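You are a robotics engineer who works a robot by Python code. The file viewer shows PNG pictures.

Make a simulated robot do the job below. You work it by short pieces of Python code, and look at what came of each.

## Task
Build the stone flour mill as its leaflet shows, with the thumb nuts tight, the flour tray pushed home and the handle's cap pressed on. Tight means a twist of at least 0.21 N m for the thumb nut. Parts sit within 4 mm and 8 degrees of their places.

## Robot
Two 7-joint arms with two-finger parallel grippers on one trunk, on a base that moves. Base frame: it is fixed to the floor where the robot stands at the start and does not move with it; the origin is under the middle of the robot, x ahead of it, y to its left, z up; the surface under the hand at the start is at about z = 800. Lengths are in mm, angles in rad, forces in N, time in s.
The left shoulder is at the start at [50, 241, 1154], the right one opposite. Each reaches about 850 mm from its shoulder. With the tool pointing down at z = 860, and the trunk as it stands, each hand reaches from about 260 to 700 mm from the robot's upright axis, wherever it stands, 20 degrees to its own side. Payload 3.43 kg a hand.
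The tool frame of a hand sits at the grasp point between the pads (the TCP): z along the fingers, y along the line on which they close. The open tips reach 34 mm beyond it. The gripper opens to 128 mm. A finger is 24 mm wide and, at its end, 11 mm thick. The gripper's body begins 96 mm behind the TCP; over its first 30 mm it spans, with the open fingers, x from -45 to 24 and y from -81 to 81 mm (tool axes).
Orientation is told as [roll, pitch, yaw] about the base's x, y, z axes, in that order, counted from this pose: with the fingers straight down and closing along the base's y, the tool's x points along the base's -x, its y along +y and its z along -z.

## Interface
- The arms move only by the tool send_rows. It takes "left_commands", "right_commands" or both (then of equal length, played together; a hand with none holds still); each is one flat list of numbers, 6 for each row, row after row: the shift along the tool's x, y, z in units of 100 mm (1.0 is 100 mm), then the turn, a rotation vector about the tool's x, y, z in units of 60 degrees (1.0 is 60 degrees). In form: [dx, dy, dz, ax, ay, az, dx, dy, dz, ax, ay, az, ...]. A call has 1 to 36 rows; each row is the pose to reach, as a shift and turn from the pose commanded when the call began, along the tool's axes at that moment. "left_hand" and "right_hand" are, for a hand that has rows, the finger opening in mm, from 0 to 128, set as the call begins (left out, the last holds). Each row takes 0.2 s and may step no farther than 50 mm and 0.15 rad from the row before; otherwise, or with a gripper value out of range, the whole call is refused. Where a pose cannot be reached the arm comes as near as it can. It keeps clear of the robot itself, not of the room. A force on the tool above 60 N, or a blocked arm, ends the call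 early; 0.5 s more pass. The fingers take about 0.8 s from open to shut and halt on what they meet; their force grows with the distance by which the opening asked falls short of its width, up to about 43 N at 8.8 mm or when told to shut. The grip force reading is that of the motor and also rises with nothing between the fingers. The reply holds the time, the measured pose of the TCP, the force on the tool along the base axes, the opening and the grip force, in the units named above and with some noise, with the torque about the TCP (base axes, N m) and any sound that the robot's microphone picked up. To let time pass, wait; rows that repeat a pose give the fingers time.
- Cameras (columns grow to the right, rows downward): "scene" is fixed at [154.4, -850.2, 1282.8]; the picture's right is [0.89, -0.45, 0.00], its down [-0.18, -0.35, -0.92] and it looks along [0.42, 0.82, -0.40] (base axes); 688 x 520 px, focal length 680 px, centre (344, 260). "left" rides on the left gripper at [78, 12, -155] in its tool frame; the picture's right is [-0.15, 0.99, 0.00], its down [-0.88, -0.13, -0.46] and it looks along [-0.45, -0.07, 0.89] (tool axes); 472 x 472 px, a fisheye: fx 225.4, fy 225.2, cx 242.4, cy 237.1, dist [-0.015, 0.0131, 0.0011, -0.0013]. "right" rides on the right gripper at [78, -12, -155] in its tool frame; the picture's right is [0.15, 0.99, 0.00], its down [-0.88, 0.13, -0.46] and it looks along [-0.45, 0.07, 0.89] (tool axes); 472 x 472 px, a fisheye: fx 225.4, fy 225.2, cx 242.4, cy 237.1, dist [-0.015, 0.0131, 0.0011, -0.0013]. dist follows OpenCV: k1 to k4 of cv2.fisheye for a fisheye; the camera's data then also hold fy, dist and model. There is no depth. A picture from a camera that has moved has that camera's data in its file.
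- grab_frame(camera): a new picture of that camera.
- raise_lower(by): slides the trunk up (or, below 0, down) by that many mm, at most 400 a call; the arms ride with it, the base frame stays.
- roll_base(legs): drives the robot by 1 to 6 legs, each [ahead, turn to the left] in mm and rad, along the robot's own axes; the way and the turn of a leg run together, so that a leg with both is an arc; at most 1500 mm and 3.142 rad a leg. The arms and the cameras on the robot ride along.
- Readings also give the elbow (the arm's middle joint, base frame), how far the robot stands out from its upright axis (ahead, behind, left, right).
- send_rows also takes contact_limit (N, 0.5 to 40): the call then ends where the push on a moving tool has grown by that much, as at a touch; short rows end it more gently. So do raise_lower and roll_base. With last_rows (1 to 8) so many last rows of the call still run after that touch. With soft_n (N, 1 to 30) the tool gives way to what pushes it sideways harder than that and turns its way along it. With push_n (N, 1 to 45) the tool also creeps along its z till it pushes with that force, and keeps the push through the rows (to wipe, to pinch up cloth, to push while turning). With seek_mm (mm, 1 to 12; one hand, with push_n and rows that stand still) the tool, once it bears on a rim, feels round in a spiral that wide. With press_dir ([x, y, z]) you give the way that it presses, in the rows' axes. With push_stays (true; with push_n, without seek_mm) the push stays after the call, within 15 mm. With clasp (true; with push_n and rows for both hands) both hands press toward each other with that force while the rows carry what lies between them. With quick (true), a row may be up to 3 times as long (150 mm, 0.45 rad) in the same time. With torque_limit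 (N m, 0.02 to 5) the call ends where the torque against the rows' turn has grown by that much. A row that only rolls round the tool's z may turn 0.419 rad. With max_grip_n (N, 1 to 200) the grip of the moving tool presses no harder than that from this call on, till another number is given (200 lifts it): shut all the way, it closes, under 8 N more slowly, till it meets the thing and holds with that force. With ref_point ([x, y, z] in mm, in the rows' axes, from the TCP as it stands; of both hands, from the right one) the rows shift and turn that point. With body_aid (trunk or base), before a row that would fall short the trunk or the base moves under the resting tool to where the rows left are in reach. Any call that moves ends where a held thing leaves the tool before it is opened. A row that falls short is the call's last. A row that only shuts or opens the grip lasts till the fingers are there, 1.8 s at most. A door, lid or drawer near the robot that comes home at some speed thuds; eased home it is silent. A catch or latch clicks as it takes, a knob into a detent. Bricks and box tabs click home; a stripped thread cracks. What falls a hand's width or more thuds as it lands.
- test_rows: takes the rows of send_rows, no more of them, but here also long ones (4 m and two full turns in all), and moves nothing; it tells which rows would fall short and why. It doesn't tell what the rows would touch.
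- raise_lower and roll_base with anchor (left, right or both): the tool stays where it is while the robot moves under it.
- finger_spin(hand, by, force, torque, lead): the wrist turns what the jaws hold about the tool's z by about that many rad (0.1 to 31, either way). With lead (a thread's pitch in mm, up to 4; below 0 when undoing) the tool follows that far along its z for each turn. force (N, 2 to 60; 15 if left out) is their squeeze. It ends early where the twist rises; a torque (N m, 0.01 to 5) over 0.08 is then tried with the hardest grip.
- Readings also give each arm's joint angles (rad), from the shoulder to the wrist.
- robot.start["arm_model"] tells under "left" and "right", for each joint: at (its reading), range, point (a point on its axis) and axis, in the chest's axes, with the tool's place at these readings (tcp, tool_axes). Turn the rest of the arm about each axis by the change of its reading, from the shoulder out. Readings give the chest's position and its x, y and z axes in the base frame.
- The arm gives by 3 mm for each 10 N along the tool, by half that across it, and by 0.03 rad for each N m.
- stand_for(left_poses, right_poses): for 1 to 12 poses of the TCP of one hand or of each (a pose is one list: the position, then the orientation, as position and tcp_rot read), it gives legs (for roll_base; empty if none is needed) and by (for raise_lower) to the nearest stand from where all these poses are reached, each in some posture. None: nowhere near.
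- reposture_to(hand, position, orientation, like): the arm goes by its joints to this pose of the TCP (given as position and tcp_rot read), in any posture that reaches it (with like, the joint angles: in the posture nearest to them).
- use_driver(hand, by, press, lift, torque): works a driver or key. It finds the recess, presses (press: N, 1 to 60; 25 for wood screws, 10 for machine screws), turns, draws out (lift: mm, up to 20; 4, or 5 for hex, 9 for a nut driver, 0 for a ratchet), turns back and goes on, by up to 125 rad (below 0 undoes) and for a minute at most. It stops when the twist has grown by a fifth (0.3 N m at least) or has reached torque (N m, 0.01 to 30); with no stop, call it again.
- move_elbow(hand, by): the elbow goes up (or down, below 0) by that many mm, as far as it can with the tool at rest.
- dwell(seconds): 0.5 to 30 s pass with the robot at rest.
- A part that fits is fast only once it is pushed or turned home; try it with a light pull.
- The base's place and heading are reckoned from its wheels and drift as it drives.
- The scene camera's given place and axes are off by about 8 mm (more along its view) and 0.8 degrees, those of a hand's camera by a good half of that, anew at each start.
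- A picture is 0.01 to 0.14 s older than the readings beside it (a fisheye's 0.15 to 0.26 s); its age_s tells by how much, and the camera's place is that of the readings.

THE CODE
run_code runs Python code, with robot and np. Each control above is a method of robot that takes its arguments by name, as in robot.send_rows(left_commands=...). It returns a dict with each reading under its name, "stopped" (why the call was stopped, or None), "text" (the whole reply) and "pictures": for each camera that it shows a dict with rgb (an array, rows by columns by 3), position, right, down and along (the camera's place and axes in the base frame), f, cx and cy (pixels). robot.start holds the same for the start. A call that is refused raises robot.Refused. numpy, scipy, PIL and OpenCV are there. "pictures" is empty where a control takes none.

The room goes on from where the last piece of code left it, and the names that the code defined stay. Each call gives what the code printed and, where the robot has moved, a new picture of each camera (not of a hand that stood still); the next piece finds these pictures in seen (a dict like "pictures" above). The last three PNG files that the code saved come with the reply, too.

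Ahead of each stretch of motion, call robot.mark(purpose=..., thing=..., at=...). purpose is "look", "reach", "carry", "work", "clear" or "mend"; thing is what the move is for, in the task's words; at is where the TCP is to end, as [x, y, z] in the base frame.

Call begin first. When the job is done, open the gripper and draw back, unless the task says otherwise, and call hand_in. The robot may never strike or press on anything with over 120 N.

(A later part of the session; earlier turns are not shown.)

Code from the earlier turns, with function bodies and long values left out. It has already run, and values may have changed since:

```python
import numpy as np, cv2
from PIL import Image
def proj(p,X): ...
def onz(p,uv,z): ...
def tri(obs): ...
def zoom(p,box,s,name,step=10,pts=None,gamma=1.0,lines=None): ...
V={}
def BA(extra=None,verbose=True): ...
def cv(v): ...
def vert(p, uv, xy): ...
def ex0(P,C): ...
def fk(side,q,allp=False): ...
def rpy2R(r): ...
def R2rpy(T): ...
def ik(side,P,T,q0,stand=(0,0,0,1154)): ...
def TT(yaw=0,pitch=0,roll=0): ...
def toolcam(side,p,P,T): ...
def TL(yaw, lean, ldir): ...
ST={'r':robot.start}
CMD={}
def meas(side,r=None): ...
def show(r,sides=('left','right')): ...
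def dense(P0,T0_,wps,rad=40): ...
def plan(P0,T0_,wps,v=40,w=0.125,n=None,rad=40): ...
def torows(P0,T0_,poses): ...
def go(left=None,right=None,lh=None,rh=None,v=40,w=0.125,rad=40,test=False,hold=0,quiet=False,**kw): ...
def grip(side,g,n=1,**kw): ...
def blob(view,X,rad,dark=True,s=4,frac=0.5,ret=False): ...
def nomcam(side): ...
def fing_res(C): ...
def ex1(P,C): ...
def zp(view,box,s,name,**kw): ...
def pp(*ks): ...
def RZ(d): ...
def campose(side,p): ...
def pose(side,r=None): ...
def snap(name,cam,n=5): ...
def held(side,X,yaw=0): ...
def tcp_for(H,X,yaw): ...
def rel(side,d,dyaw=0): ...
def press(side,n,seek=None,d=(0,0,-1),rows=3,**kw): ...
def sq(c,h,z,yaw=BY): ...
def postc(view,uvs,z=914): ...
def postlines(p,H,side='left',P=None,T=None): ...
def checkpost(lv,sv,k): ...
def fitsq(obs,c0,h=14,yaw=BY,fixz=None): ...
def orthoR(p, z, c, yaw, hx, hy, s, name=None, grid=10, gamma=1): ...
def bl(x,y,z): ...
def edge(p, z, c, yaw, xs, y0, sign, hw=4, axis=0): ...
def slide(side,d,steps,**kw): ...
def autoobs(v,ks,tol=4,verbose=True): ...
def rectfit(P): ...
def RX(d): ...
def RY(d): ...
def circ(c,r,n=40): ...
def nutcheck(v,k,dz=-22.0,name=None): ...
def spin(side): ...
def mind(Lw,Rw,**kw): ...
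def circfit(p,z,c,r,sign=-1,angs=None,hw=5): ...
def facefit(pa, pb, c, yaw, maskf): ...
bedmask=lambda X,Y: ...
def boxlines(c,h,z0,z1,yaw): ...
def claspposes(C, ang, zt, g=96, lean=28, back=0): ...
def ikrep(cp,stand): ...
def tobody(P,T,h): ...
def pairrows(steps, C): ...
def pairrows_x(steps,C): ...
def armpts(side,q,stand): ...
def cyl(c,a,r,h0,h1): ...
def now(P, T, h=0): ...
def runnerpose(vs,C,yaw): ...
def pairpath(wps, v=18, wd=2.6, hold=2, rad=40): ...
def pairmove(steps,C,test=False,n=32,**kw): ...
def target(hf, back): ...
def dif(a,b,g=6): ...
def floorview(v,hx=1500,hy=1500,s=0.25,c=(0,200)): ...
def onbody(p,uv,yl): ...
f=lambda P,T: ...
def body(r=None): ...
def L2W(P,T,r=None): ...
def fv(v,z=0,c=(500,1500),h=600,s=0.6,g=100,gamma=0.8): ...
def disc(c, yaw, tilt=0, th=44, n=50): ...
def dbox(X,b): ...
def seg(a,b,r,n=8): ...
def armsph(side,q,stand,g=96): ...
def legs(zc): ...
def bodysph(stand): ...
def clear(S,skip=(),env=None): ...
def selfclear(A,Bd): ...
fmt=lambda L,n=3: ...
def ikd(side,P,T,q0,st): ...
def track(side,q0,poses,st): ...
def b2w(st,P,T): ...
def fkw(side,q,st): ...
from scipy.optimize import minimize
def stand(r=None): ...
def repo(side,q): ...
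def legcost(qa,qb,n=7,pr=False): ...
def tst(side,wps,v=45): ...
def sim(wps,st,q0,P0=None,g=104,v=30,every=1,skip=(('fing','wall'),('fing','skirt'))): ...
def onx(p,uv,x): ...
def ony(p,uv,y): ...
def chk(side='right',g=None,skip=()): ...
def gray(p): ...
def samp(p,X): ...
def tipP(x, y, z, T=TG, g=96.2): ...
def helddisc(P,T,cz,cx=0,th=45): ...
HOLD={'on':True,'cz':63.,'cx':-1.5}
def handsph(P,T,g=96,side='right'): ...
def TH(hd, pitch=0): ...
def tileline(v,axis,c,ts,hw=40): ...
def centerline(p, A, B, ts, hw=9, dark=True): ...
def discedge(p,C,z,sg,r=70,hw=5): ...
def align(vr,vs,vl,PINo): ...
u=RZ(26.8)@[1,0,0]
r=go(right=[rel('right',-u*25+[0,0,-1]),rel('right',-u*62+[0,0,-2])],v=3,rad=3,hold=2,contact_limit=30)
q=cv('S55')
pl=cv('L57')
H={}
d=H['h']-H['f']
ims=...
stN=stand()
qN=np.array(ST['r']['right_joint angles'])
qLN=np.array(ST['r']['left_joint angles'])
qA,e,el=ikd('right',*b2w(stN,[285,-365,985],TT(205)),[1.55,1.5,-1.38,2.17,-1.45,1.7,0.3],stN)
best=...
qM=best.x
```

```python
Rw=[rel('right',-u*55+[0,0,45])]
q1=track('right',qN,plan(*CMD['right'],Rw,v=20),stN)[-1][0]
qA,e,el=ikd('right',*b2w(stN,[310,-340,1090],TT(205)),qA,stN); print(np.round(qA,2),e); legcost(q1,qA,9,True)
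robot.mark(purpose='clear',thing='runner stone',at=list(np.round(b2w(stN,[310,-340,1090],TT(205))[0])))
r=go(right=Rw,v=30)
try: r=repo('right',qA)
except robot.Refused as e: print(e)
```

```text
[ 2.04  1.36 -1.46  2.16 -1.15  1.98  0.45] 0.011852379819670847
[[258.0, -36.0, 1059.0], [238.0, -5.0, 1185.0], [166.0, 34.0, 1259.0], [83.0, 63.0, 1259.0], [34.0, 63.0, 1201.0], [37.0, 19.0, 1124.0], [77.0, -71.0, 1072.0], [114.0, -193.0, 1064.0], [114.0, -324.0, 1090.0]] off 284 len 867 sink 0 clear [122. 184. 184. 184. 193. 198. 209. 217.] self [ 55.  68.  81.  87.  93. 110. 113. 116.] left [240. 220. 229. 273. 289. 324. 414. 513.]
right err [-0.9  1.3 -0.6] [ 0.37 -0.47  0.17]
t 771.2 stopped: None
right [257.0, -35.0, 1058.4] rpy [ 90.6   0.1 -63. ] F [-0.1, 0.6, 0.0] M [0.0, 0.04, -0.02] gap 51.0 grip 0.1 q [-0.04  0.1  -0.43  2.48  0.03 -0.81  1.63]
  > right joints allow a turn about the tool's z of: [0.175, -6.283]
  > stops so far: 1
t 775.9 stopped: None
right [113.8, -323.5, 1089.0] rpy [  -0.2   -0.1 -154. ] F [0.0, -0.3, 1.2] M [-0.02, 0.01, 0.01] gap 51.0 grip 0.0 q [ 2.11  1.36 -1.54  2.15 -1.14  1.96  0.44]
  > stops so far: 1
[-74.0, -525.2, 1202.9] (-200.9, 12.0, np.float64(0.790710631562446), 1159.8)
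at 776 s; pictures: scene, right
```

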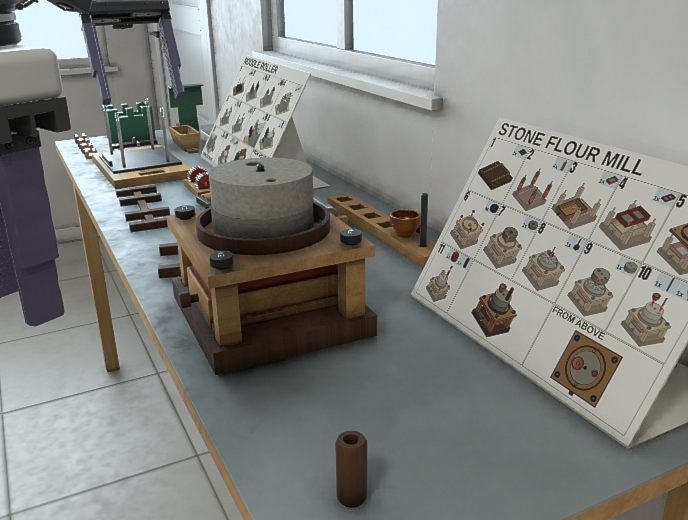

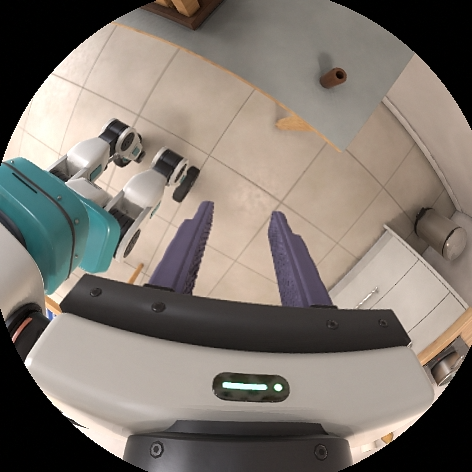

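```python
robot.mark(purpose='reach',thing='handle pin',at=[598,273,1125])
r=robot.roll_base(legs=[[283,0]]); show(r); print(stand())
for s in('left','right'): CMD[s]=pose(s)
r=robot.dwell(seconds=0.5); ST['r']=r
snap('R61','right',9); snap('L58','left',9); snap('S56','scene',9)
ims=[]
for v in('L21','L22','L6','R22','R31','R32','L36','R33'):
    p=cv(v); c=proj(p,np.array([800,150,850.])); D=np.linalg.norm(p['position']-[800,150,850]); h=int(225*100/D)+5
    im=zoom(p,(c[0]-h,c[1]-h,c[0]+h,c[1]+h),190/h,None,step=0,gamma=0.7); im=cv2.resize(im,(380,380)); cv2.putText(im,v+' %d'%D,(5,18),0,0.6,(0,255,0),2); ims.append(im)
Image.fromarray(np.vstack([np.hstack(ims[:4]),np.hstack(ims[4:])])).save('a.png')
zoom(cv('S56'),(375,185,445,260),12,'b.png',step=5,gamma=0.7)
```

```text
t 778.1 stopped: None
left [593.2, 272.2, 1126.1] rpy [-0.1 30.1 90.5] F [-0.1, -0.1, -0.3] M [0.02, -0.03, 0.0] gap 95.9 grip 0.0 q [ 1.75  0.86 -1.29  1.27 -1.1   1.75 -1.  ]
right [391.6, -318.4, 1090.9] rpy [  -0.2    0.  -154.4] F [-0.3, 0.0, -0.5] M [-0.01, -0.02, -0.02] gap 51.0 grip 0.0 q [ 2.11  1.36 -1.54  2.15 -1.14  1.96  0.44]
  > stops so far: 1
(77.5, 17.9, np.float64(0.6761264276429045), 1159.3)
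at 779 s; pictures: scene, right, left, a.png, b.png
```

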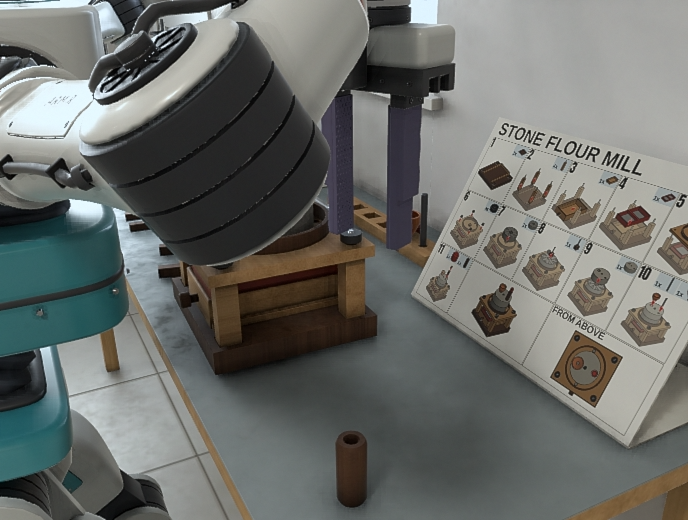

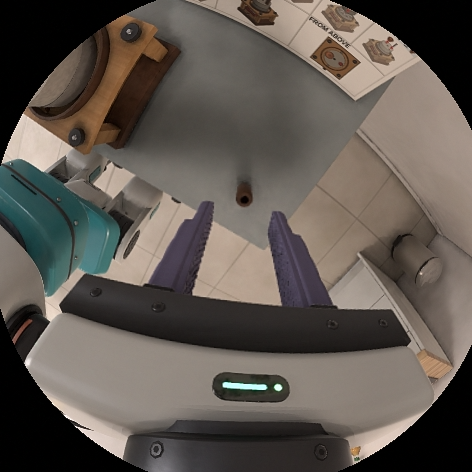

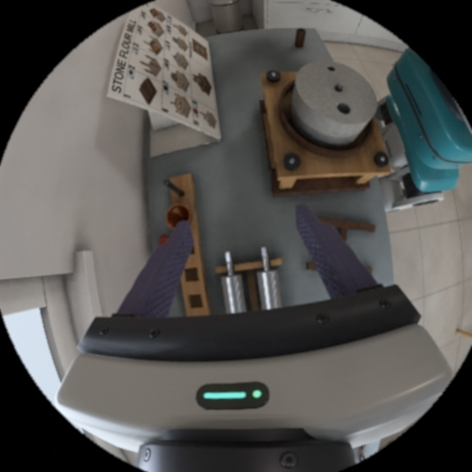

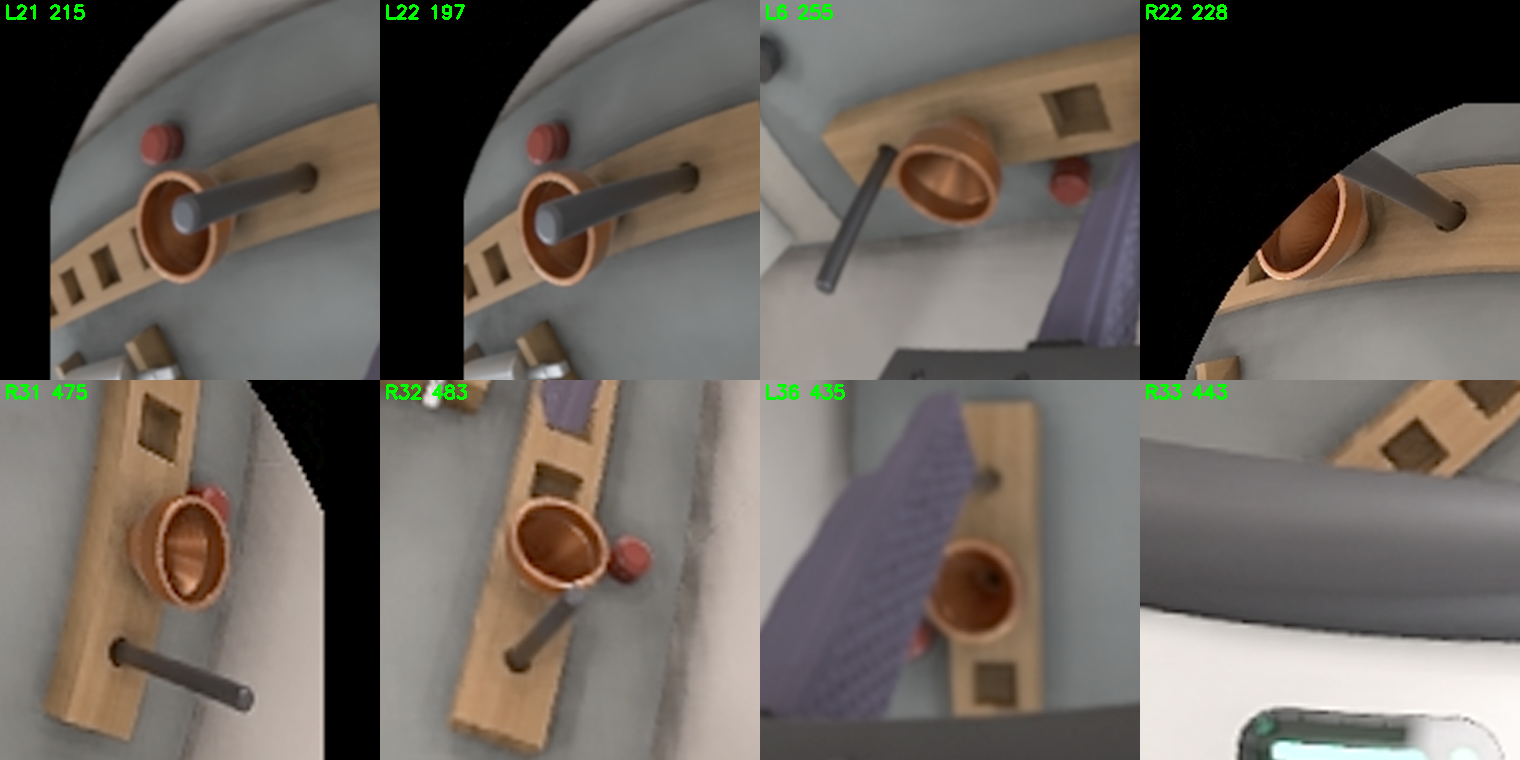

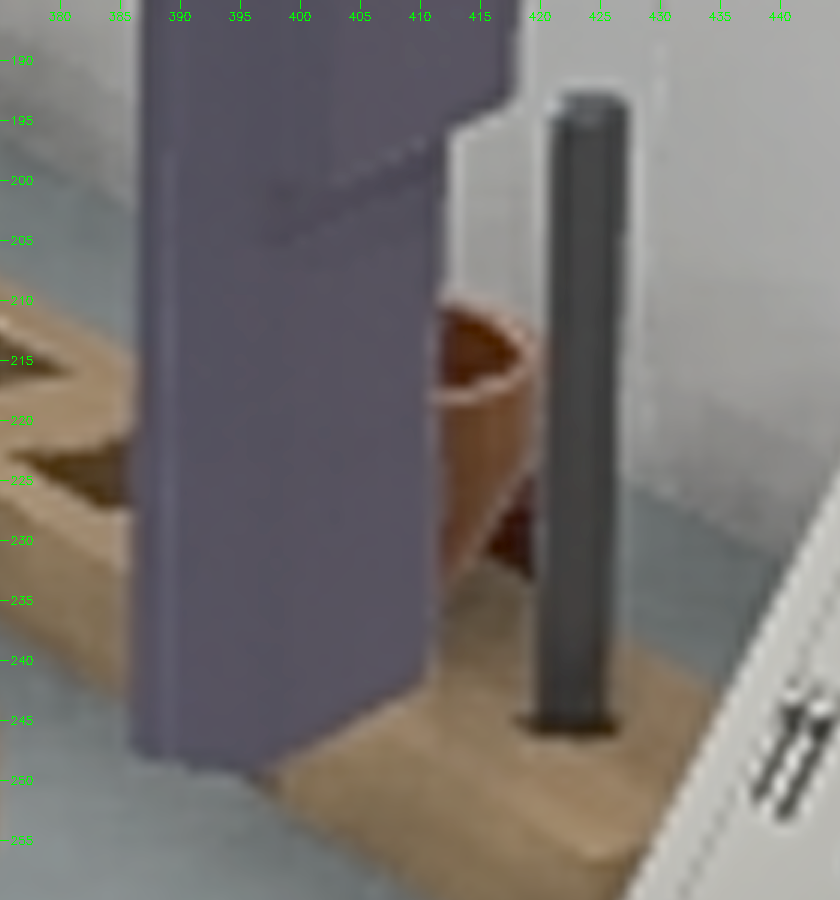

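```python
def redblob(v,X,rad=16):
    p=cv(v); c=proj(p,np.array(X,float)); D=np.linalg.norm(p['position']-X); h=int(p['f']*rad/D)+3
    x0,y0=int(c[0])-h,int(c[1])-h; a=p['rgb'][y0:y0+2*h+1,x0:x0+2*h+1].astype(float)
    m=np.clip((a[...,0]-a[...,1])/(a.sum(2)+20)-0.10,0,0.06)*(a[...,2]>0.72*a[...,1]); Y,Xx=np.mgrid[:m.shape[0],:m.shape[1]]
    return (x0+(m*Xx).sum()/m.sum(),y0+(m*Y).sum()/m.sum())
obs=[(cv(v),redblob(v,[846,197,808])) for v in('L21','L22','R32')]; CAP,e=tri(obs); print('cap',CAP,e)
ims=[]
for v in('L21','L6','R32','S55'):
    p=cv(v); c=proj(p,CAP); D=np.linalg.norm(p['position']-CAP); h=p['f']*24/D
    ims.append(cv2.resize(zoom(p,(c[0]-h,c[1]-h,c[0]+h,c[1]+h),190/h,None,step=0,gamma=0.7,lines=[proj(p,circ([CAP[0],CAP[1],z],10)) for z in(800,818)]),(380,380)))
im1=np.hstack(ims); ims=[]
for v in('L21','L6','R31','S55'):
    p=cv(v); X=np.array([785,130,865.]); c=proj(p,X); D=np.linalg.norm(p['position']-X); h=p['f']*75/D
    ims.append(cv2.resize(zoom(p,(c[0]-h,c[1]-h,c[0]+h,c[1]+h),190/h,None,step=0,gamma=0.7,lines=[proj(p,circ([784,158,863],28)),proj(p,circ([785,98,917],4)),proj(p,circ([785,98,820],6))]),(380,380)))
Image.fromarray(np.vstack([im1,np.hstack(ims)])).save('a.png')
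zoom(cv('S55'),(380,185,440,260),12,'b.png',step=5,gamma=0.7)
ST4=np.array([(372,-82,956.5),(548,-88,956.5),(379,117.5,956.5),(554.6,111.4,956.5)])
pl,pr=cv('L58'),cv('R61')
print([np.round(X-blob('L58',onz(pl,uv,956.5),6,dark=False,ret=True)[1],1) for X,uv in((ST4[1],(272,76)),(ST4[2],(383,159)),(ST4[3],(292,161)))])
print([np.round(X-blob('R61',onz(pr,uv,956.5),6,dark=False,ret=True)[1],1) for X,uv in((ST4[0],(75,137)),(ST4[1],(129,31)))])
print(np.array([397.7,-374.7,871])-blob('R61',onz(pr,(245,200),871),9,ret=True)[1])
```

```text
cap [843.90645585 200.98440751 806.43045137] [array([0., 0.]), array([-0., -0.]), array([ 0., -0.])]
[array([ 42.2, -35.2,   0. ]), array([ 42., -33.,   0.]), array([ 43.8, -34.4,   0. ])]
[array([ 42.7, -28.5,   0. ]), array([ 44. , -30.1,   0. ])]
[ 38.42014624 -29.49690203   0.        ]
at 779 s; pictures: a.png, b.png
```

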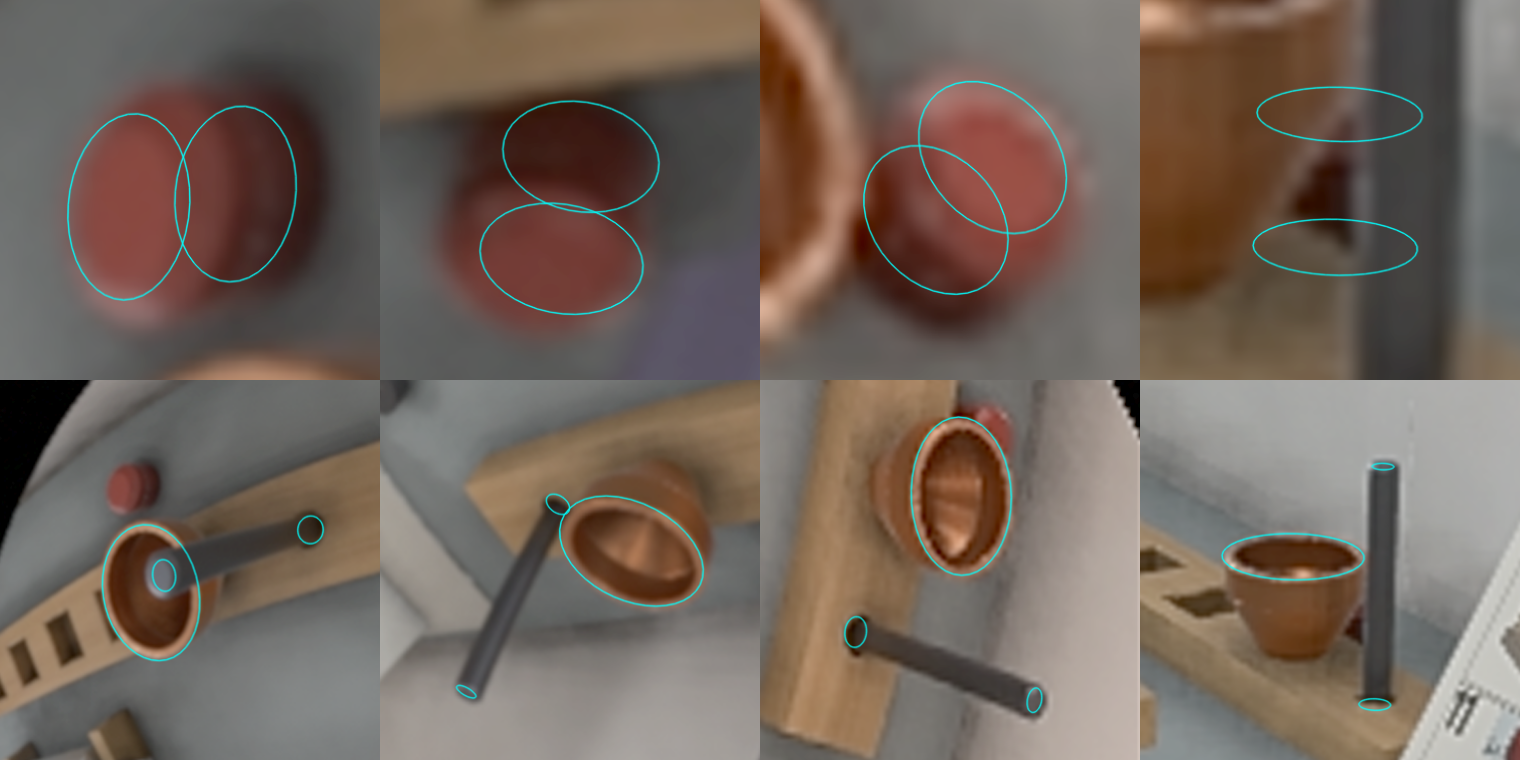

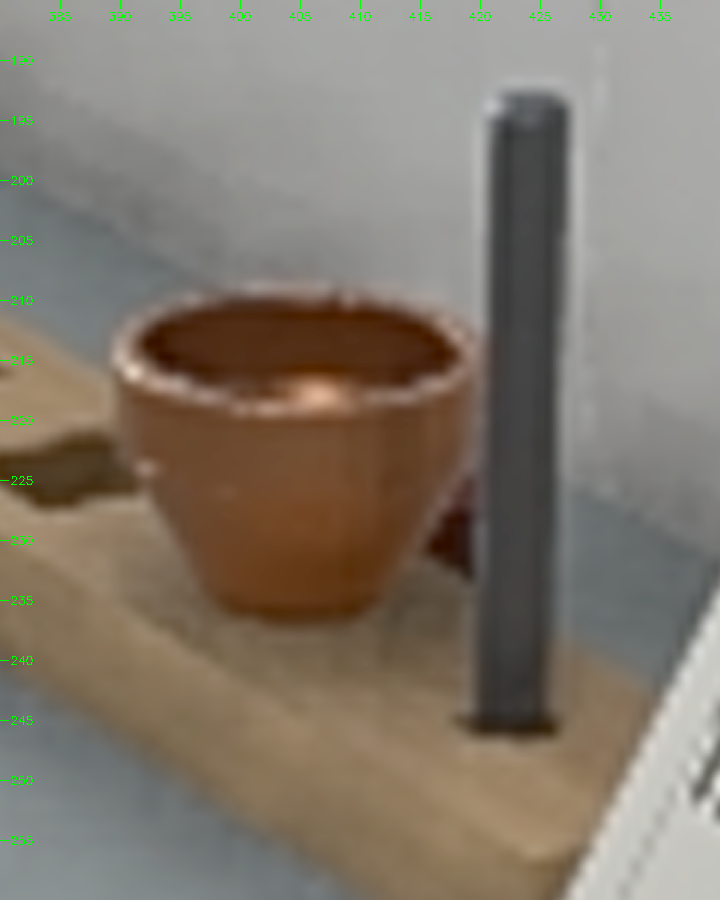

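```python
OFF=np.array([43.,-33,0]); st=stand()
ENV={'top':([300,-480,772],[900,1413,800]),'mill':([335,-115,800],[590,145,960]),'stones':([390,-57,900],[535,88,1026]),'leaf':([683,-480,800],[860,-28,1060]),'sill':([868,200,1030],[900,1500,1062]),'wall':([898,-2000,0],[2000,3000,2500]),'roll':([585,230,800],[725,440,870])}
def simL(wps,q0=None,every=2,g=26,side='left',v=40):
    q0=np.array(ST['r'][side+'_joint angles']) if q0 is None else q0; st=stand()
    ps=plan(*fkw(side,q0,st),wps,v=v)
    for i,((q,e,el),(P,T)) in enumerate(zip(track(side,q0,ps,st),ps)):
        if i%every==0 or i==len(ps)-1:
            A=armsph(side,q,st,g); print(np.round(P),round(e,1),np.round(q,2),np.round(el),fmt(clear(A),2),'|',fmt(selfclear(A,bodysph(st)),1))
    return q
PINH=np.array([785,98,0.])-OFF; HOP=np.array([784,158,0.])-OFF; CAPo=np.array([844,201,0.])-OFF
HH=np.array([416,-1,0.]); FH=np.array([423,86,0.])
for lean in(16,20,24):
    T=TL(168,lean,-12); T2=TL(90,lean,-90)
    print(lean,'pin',end=' '); go(left=[(PINH+[0,0,905]-T[:,2]*55,T),(PINH+[0,0,905],T),(PINH+[0,0,960],T),(np.array([560,60,1160.]),TL(125,lean,-55)),(HH+[0,0,1150],T2),(HH+[0,0,1095],T2)],test=True,v=60,w=.2)
    T=TL(174,lean,-6); print(lean,'hop',end=' '); go(left=[(HOP+[0,0,856]-T[:,2]*70,T),(HOP+[0,0,856]-T[:,2]*12,T),(HOP+[0,0,920],T),(FH+[0,0,1120],T2),(FH+[0,0,1065],T2)],test=True,v=60,w=.2)
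for lean in(25,30,35,40):
    T=TL(178,lean,-2); T2=TL(90,lean,-90); print(lean,'cap',end=' '); go(left=[(CAPo+[0,0,812]-T[:,2]*80,T),(CAPo+[0,0,812]-T[:,2]*26,T),(CAPo+[-20,0,900],T),(HH+[0,0,1190],T2),(HH+[0,0,1130],T2)],test=True,v=60,w=.2)
```

```text
16 pin 19 rows; every row is in reach
16 hop 19 rows; every row is in reach
20 pin 19 rows; every row is in reach
20 hop 19 rows; every row is in reach
24 pin 19 rows; every row is in reach
24 hop 19 rows; every row is in reach
25 cap 21 rows; every row is in reach
30 cap 21 rows; every row is in reach
35 cap 21 rows; every row is in reach
40 cap 21 rows; every row is in reach
at 779 s; pictures: scene
```

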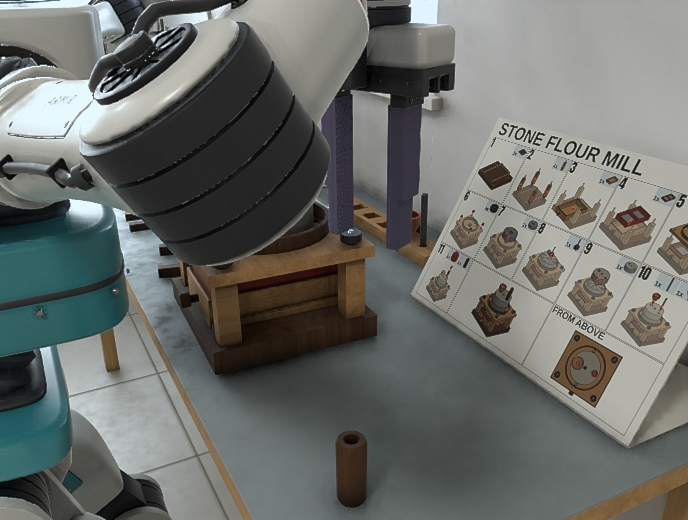

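```python
import inspect
print(pose('left'),pose('right'))
```

```text
(array([ 593.76919808,  272.941553  , 1126.52591323]), array([[ 0.0089504 , -0.99994048,  0.00623879],
       [-0.8642616 , -0.01087378, -0.50292509],
       [ 0.502963  , -0.00089057, -0.86430749]])) (array([ 392.14357745, -319.16446813, 1090.55443378]), array([[ 0.90203231,  0.43166844, -0.00027648],
       [ 0.4316677 , -0.90202914,  0.00253368],
       [ 0.00084432, -0.00240481, -0.99999675]]))
at 779 s; pictures: none, as the robot has not moved
```

```python
p=snap('L60','left',5); zoom(p,(0,0,472,472),2,'a.png',step=20)
s=snap('S57','scene',5); zoom(s,(0,0,688,520),1.6,'b.png',step=20)
p=snap('R62','right',5); zoom(p,(0,0,472,472),2,'c.png',step=20)
print(PINH,HOP,CAPo,HH,FH,OFF)
```

```text
[742. 131.   0.] [741. 191.   0.] [801. 234.   0.] [416.  -1.   0.] [423.  86.   0.] [ 43. -33.   0.]
at 779 s; pictures: a.png, b.png, c.png
```

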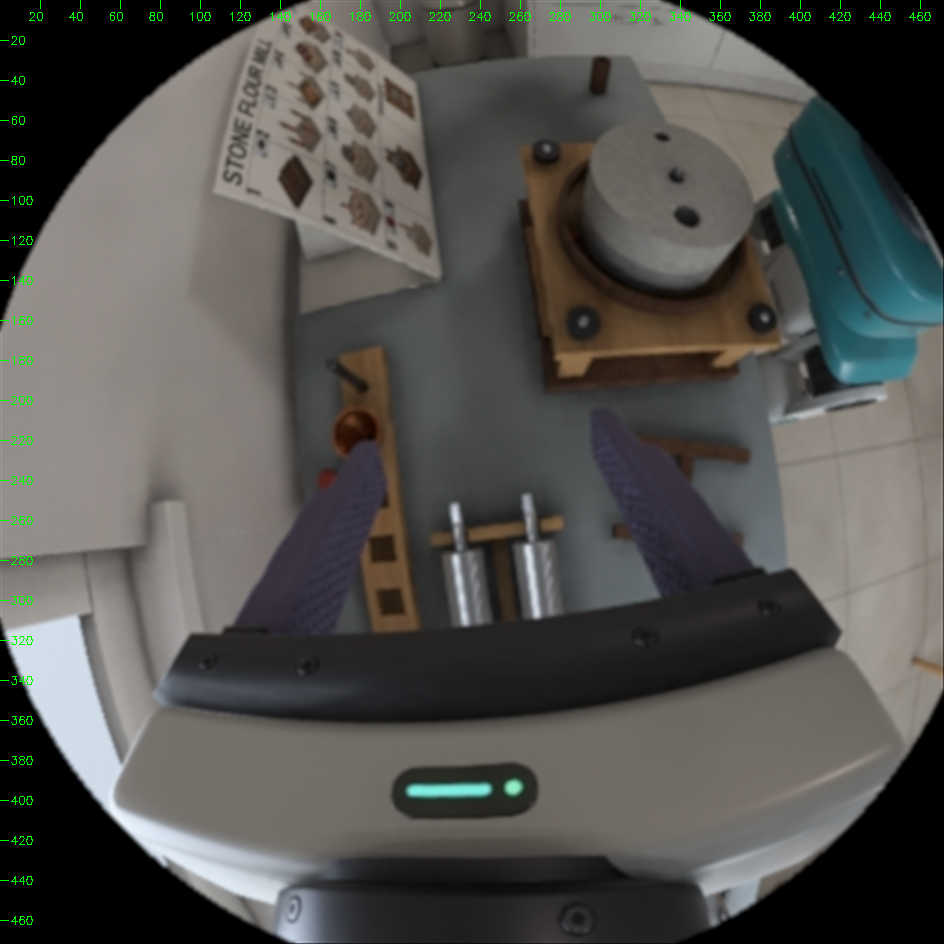

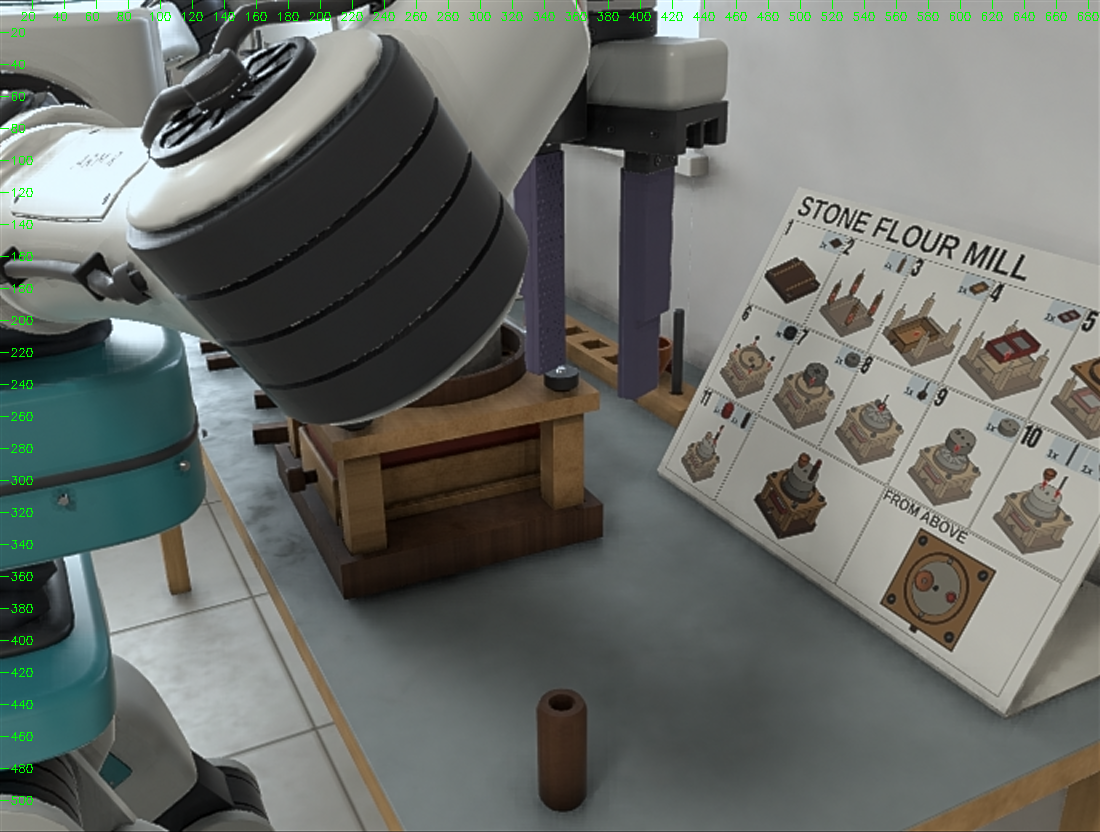

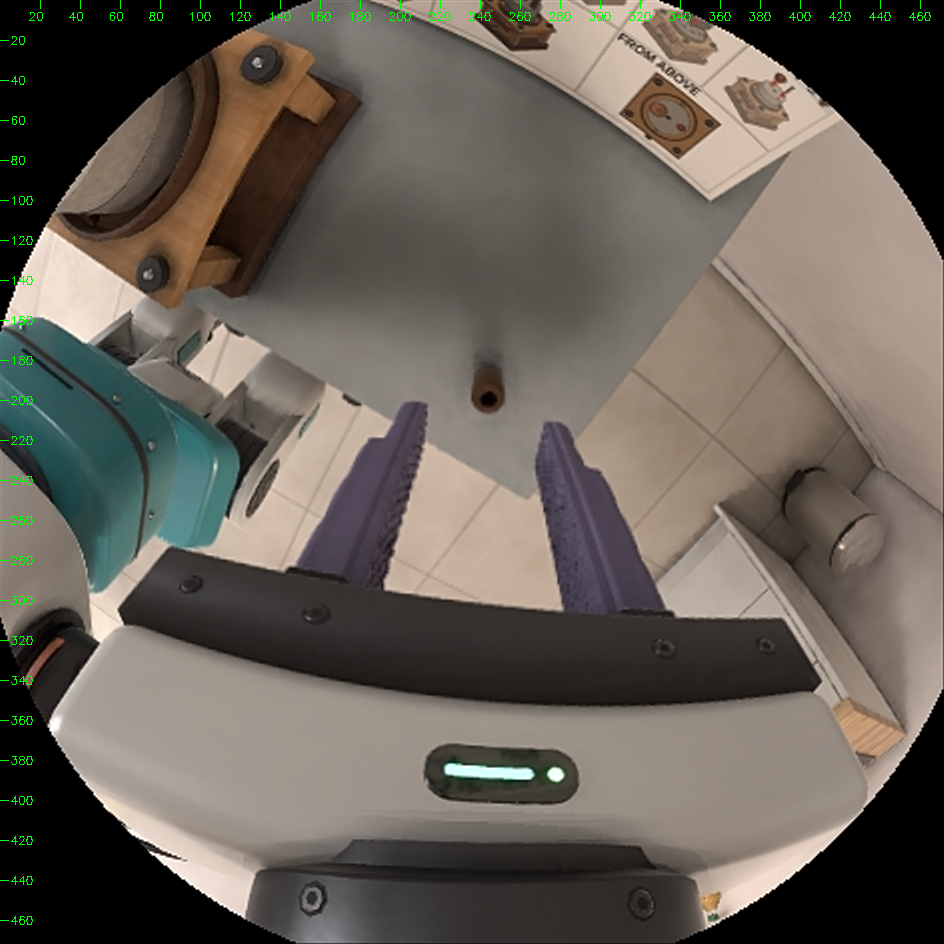

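```python
s=snap('S57','scene',8)
zoom(s,(590,250,688,360),9,'a.png',step=0)
zoom(s,(405,235,535,345),8,'b.png',step=0)
lean=20
Tp=TL(168,lean,-12)
Pg=np.array([742,131,905.])
Pa=Pg-Tp[:,2]*75
print(Tp.round(3),Pa)
simL([(Pa,Tp),(Pg,Tp)],g=26)
go(left=[(Pa,Tp)],test=True)
```

```text
[[ 0.919 -0.208  0.335]
 [-0.195 -0.978 -0.071]
 [ 0.342  0.    -0.94 ]] [716.90903631 136.33324897 975.47694656]
[ 598.  269. 1121.] 0.0 [ 1.75  0.86 -1.3   1.29 -1.11  1.71 -0.94] [ 335.  484. 1203.] fing/mill:155 fing/stones:167 | upper/chest:101
[ 618.  246. 1096.] 0.0 [ 1.72  0.84 -1.34  1.38 -1.19  1.57 -0.68] [ 339.  481. 1198.] fing/mill:128 fing/stones:154 | upper/chest:101
[ 640.  222. 1069.] 0.0 [ 1.71  0.8  -1.4   1.43 -1.3   1.44 -0.39] [ 350.  471. 1195.] fing/mill:112 fing/stones:155 | upper/chest:99
[ 662.  198. 1043.] 0.0 [ 1.7   0.72 -1.46  1.44 -1.43  1.35 -0.08] [ 366.  452. 1194.] fing/mill:113 fing/sill:138 | upper/chest:95
[ 684.  173. 1016.] 0.0 [ 1.7   0.61 -1.53  1.4  -1.55  1.31  0.22] [ 386.  424. 1193.] body/stones:116 fing/mill:125 | upper/chest:90
[704. 152. 991.] 0.0 [ 1.68  0.48 -1.59  1.31 -1.65  1.31  0.5 ] [ 407.  387. 1191.] body/leaf:86 cam/wall:107 | upper/chest:82
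[726. 135. 948.] 0.0 [ 1.62  0.35 -1.63  1.15 -1.7   1.26  0.61] [ 422.  350. 1174.] body/leaf:54 cam/wall:80 | upper/chest:75
[742. 131. 905.] 0.0 [ 1.55  0.29 -1.65  1.03 -1.73  1.19  0.56] [ 427.  332. 1152.] body/leaf:50 cam/wall:65 | upper/chest:72
13 rows; every row is in reach
at 779 s; pictures: scene, a.png, b.png
```

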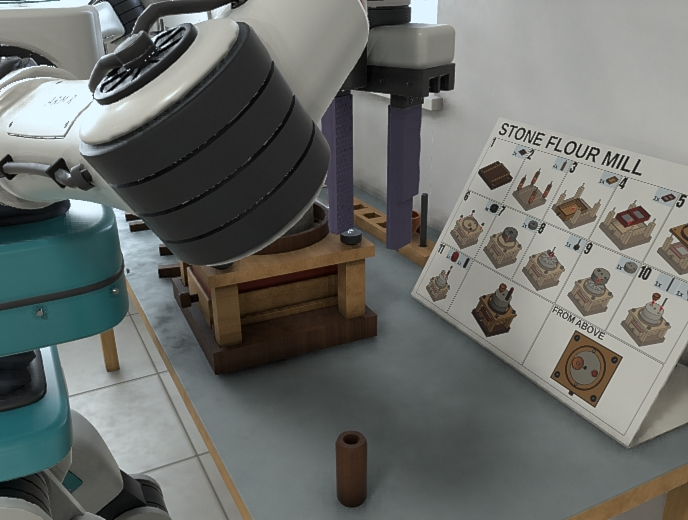

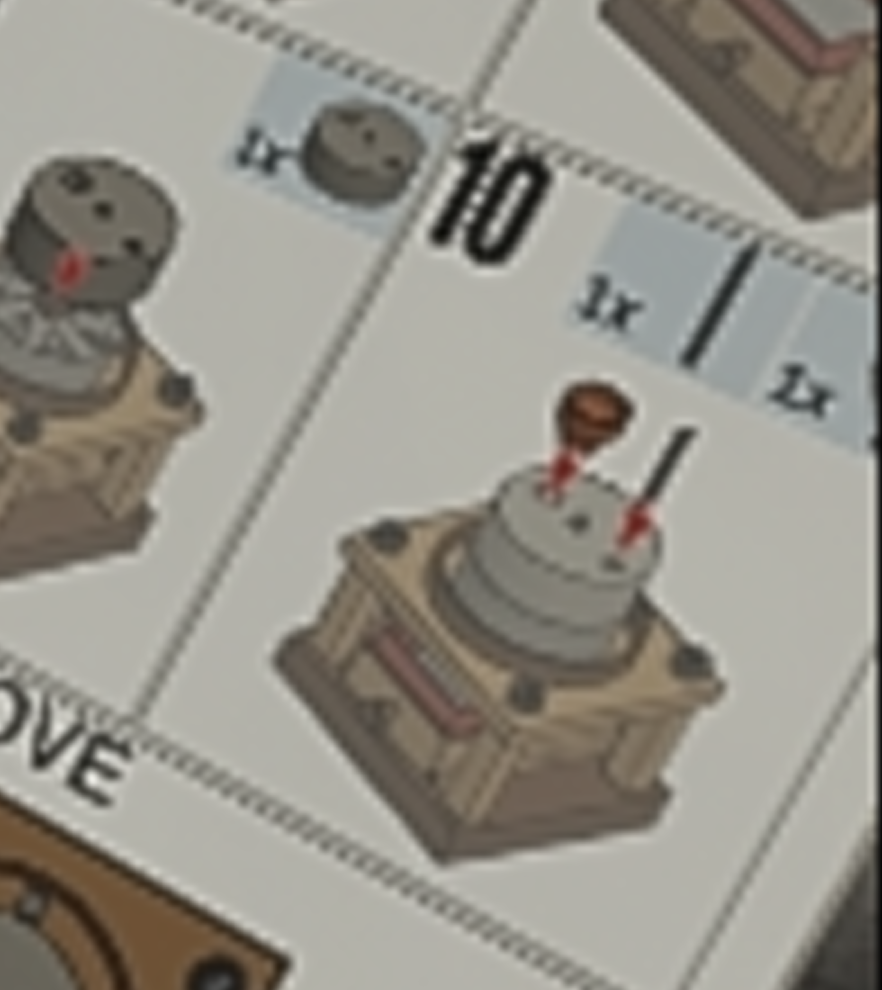

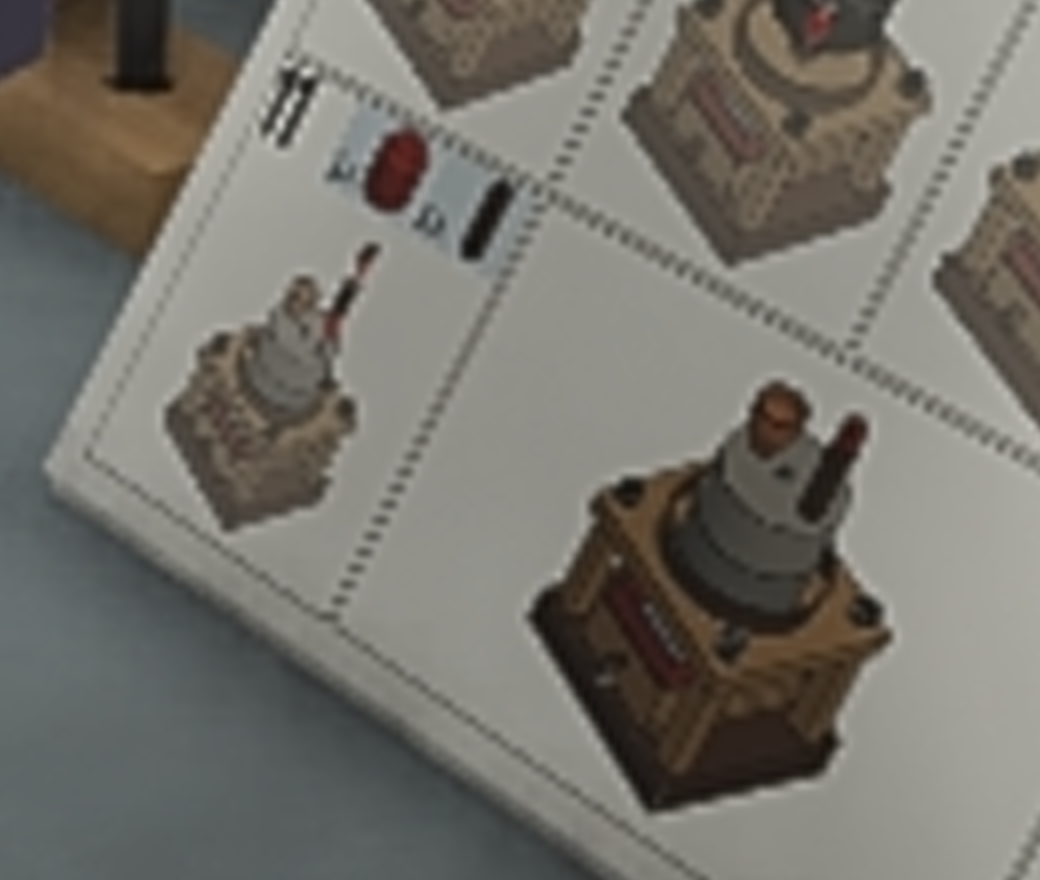

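```python
p=cv('R62')
zoom(p,(214,165,274,225),12,'a.png',step=10)
print(blob('R62',(358,-345,871),11,dark=True,ret=True))
for lean,ld in((30,10),(40,10)):
    Ts=TL(180+ld,lean,ld); Sg=np.array([358,-345,850.]); Sa=Sg-Ts[:,2]*80
    print('---',lean,ld,Sa)
    Tw=TL(180+70,lean,70)
    q=simL([(Sa,Ts),(Sg,Ts)],side='right',g=50,every=3)
    q=simL([(Sg+[0,0,100],Ts),(np.array([390,-170,1170.]),Tw),(np.array([416,-1,1180.]),Tw),(np.array([416,-1,1075.]),Tw)],q0=q,side='right',g=26,every=3)
```

```text
((np.float64(244.09671022185435), np.float64(199.4780648007021), 0.25), array([ 359.2436358 , -345.20955433,  871.        ]), np.float32(13.8821))
--- 30 10 [ 318.60768988 -351.94592711  919.2820323 ]
[ 387. -321. 1076.] 0.0 [ 2.1   1.43 -1.54  2.22 -1.18  1.92  0.45] [ 189. -526. 1192.] fing/mill:221 fing/leaf:228 | upper/chest:117
[ 345. -340.  981.] 28.5 [ 1.64  1.96 -1.39  2.48 -1.43  1.45  0.26] [  33. -518. 1156.] fing/top:151 sh/mill:229 | upper/chest:118
[ 337. -349.  888.] 41.3 [ 0.58  2.19 -1.35  2.48 -1.98  0.26  0.45] [  48. -487. 1300.] fing/top:42 body/top:139 | upper/chest:107
[ 358. -345.  850.] 22.0 [ 0.32  2.03 -1.2   2.48 -2.78  0.36  1.27] [ 104. -509. 1276.] fing/top:7 body/top:105 | upper/chest:111
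[ 366. -356.  856.] 8.4 [ 0.22  2.1  -1.1   2.48 -2.81  0.29  1.35] [ 113. -499. 1299.] fing/top:20 body/top:117 | upper/chest:109
[ 360. -334.  961.] 49.0 [ 0.12  2.54 -0.88  2.48 -2.83 -0.13  1.65] [ 115. -412. 1405.] fing/top:113 body/top:207 | upper/chest:86
[ 370. -279. 1033.] 75.7 [ 0.17  2.54 -0.73  2.48 -2.83 -0.31  1.49] [ 105. -410. 1405.] fing/top:155 fing/mill:179 | upper/chest:86
[ 381. -219. 1109.] 104.7 [ 0.22  2.54 -0.45  2.48 -2.83 -0.48  1.51] [  95. -407. 1407.] fing/mill:117 fing/stones:146 | upper/chest:85
[ 393. -149. 1170.] 107.8 [ 0.23  2.54 -0.08  2.33 -2.83 -0.78  1.7 ] [  95. -401. 1411.] fing/stones:123 fing/mill:160 | upper/chest:83
[ 411.  -35. 1178.] 106.7 [ 0.11  2.54  0.3   2.37 -2.83 -0.61  1.97] [ 124. -394. 1418.] fing/stones:105 fing/mill:170 | upper/chest:80
[ 416.   -1. 1088.] 99.1 [-0.22  2.54  0.39  2.48 -2.83 -0.24  1.81] [ 206. -392. 1409.] fing/stones:15 fing/mill:81 | upper/chest:81
[ 416.   -1. 1075.] 96.6 [-0.27  2.54  0.39  2.48 -2.83 -0.2   1.78] [ 219. -392. 1404.] fing/stones:2 fing/mill:68 | upper/chest:81
--- 40 10 [ 307.35822228 -353.92951176  911.28355545]
[ 387. -321. 1078.] 0.0 [ 2.1   1.43 -1.54  2.22 -1.17  1.92  0.45] [ 190. -526. 1193.] fing/mill:222 fing/leaf:227 | upper/chest:117
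[ 348. -337.  997.] 27.9 [ 1.71  1.96 -1.37  2.48 -1.39  1.48  0.23] [  34. -518. 1149.] fing/top:168 sh/mill:229 | upper/chest:118
[ 318. -351.  920.] 52.3 [ 1.2   2.45 -1.82  2.48 -1.3   0.38 -0.54] [ -80. -437. 1237.] fing/top:73 body/top:152 | upper/chest:96
[ 358. -345.  850.] 20.1 [ 1.22  2.1  -2.06  2.48 -2.78  0.35  0.88] [  -1. -501. 1198.] fing/top:8 body/top:87 | upper/chest:114
[ 363. -355.  855.] 9.5 [ 1.06  2.1  -1.9   2.48 -2.81  0.29  0.98] [  10. -502. 1222.] fing/top:20 body/top:98 | upper/chest:113
[ 360. -334.  960.] 55.9 [ 0.39  2.45 -1.13  2.48 -2.83 -0.16  1.44] [  54. -434. 1373.] fing/top:124 body/top:204 | upper/chest:94
[ 370. -279. 1032.] 53.8 [ 0.32  2.54 -0.84  2.48 -2.83 -0.39  1.43] [  67. -412. 1397.] fing/top:180 fing/mill:186 | upper/chest:87
[ 381. -219. 1108.] 65.4 [ 0.34  2.54 -0.51  2.48 -2.83 -0.55  1.51] [  67. -408. 1400.] fing/mill:133 fing/stones:152 | upper/chest:86
[ 393. -149. 1169.] 58.9 [ 0.29  2.54 -0.12  2.33 -2.83 -0.81  1.7 ] [  80. -402. 1408.] fing/stones:136 fing/mill:172 | upper/chest:84
[ 411.  -35. 1178.] 58.0 [ 0.1   2.54  0.32  2.36 -2.83 -0.57  1.98] [ 125. -394. 1418.] fing/stones:113 fing/mill:179 | upper/chest:80
[ 416.   -1. 1088.] 52.3 [-0.24  2.54  0.45  2.47 -2.83 -0.19  1.84] [ 212. -391. 1407.] fing/stones:25 fing/mill:91 | upper/chest:81
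[ 416.   -1. 1075.] 49.9 [-0.29  2.54  0.46  2.48 -2.83 -0.15  1.81] [ 224. -391. 1403.] fing/stones:11 fing/mill:77 | upper/chest:81
at 779 s; pictures: a.png
```

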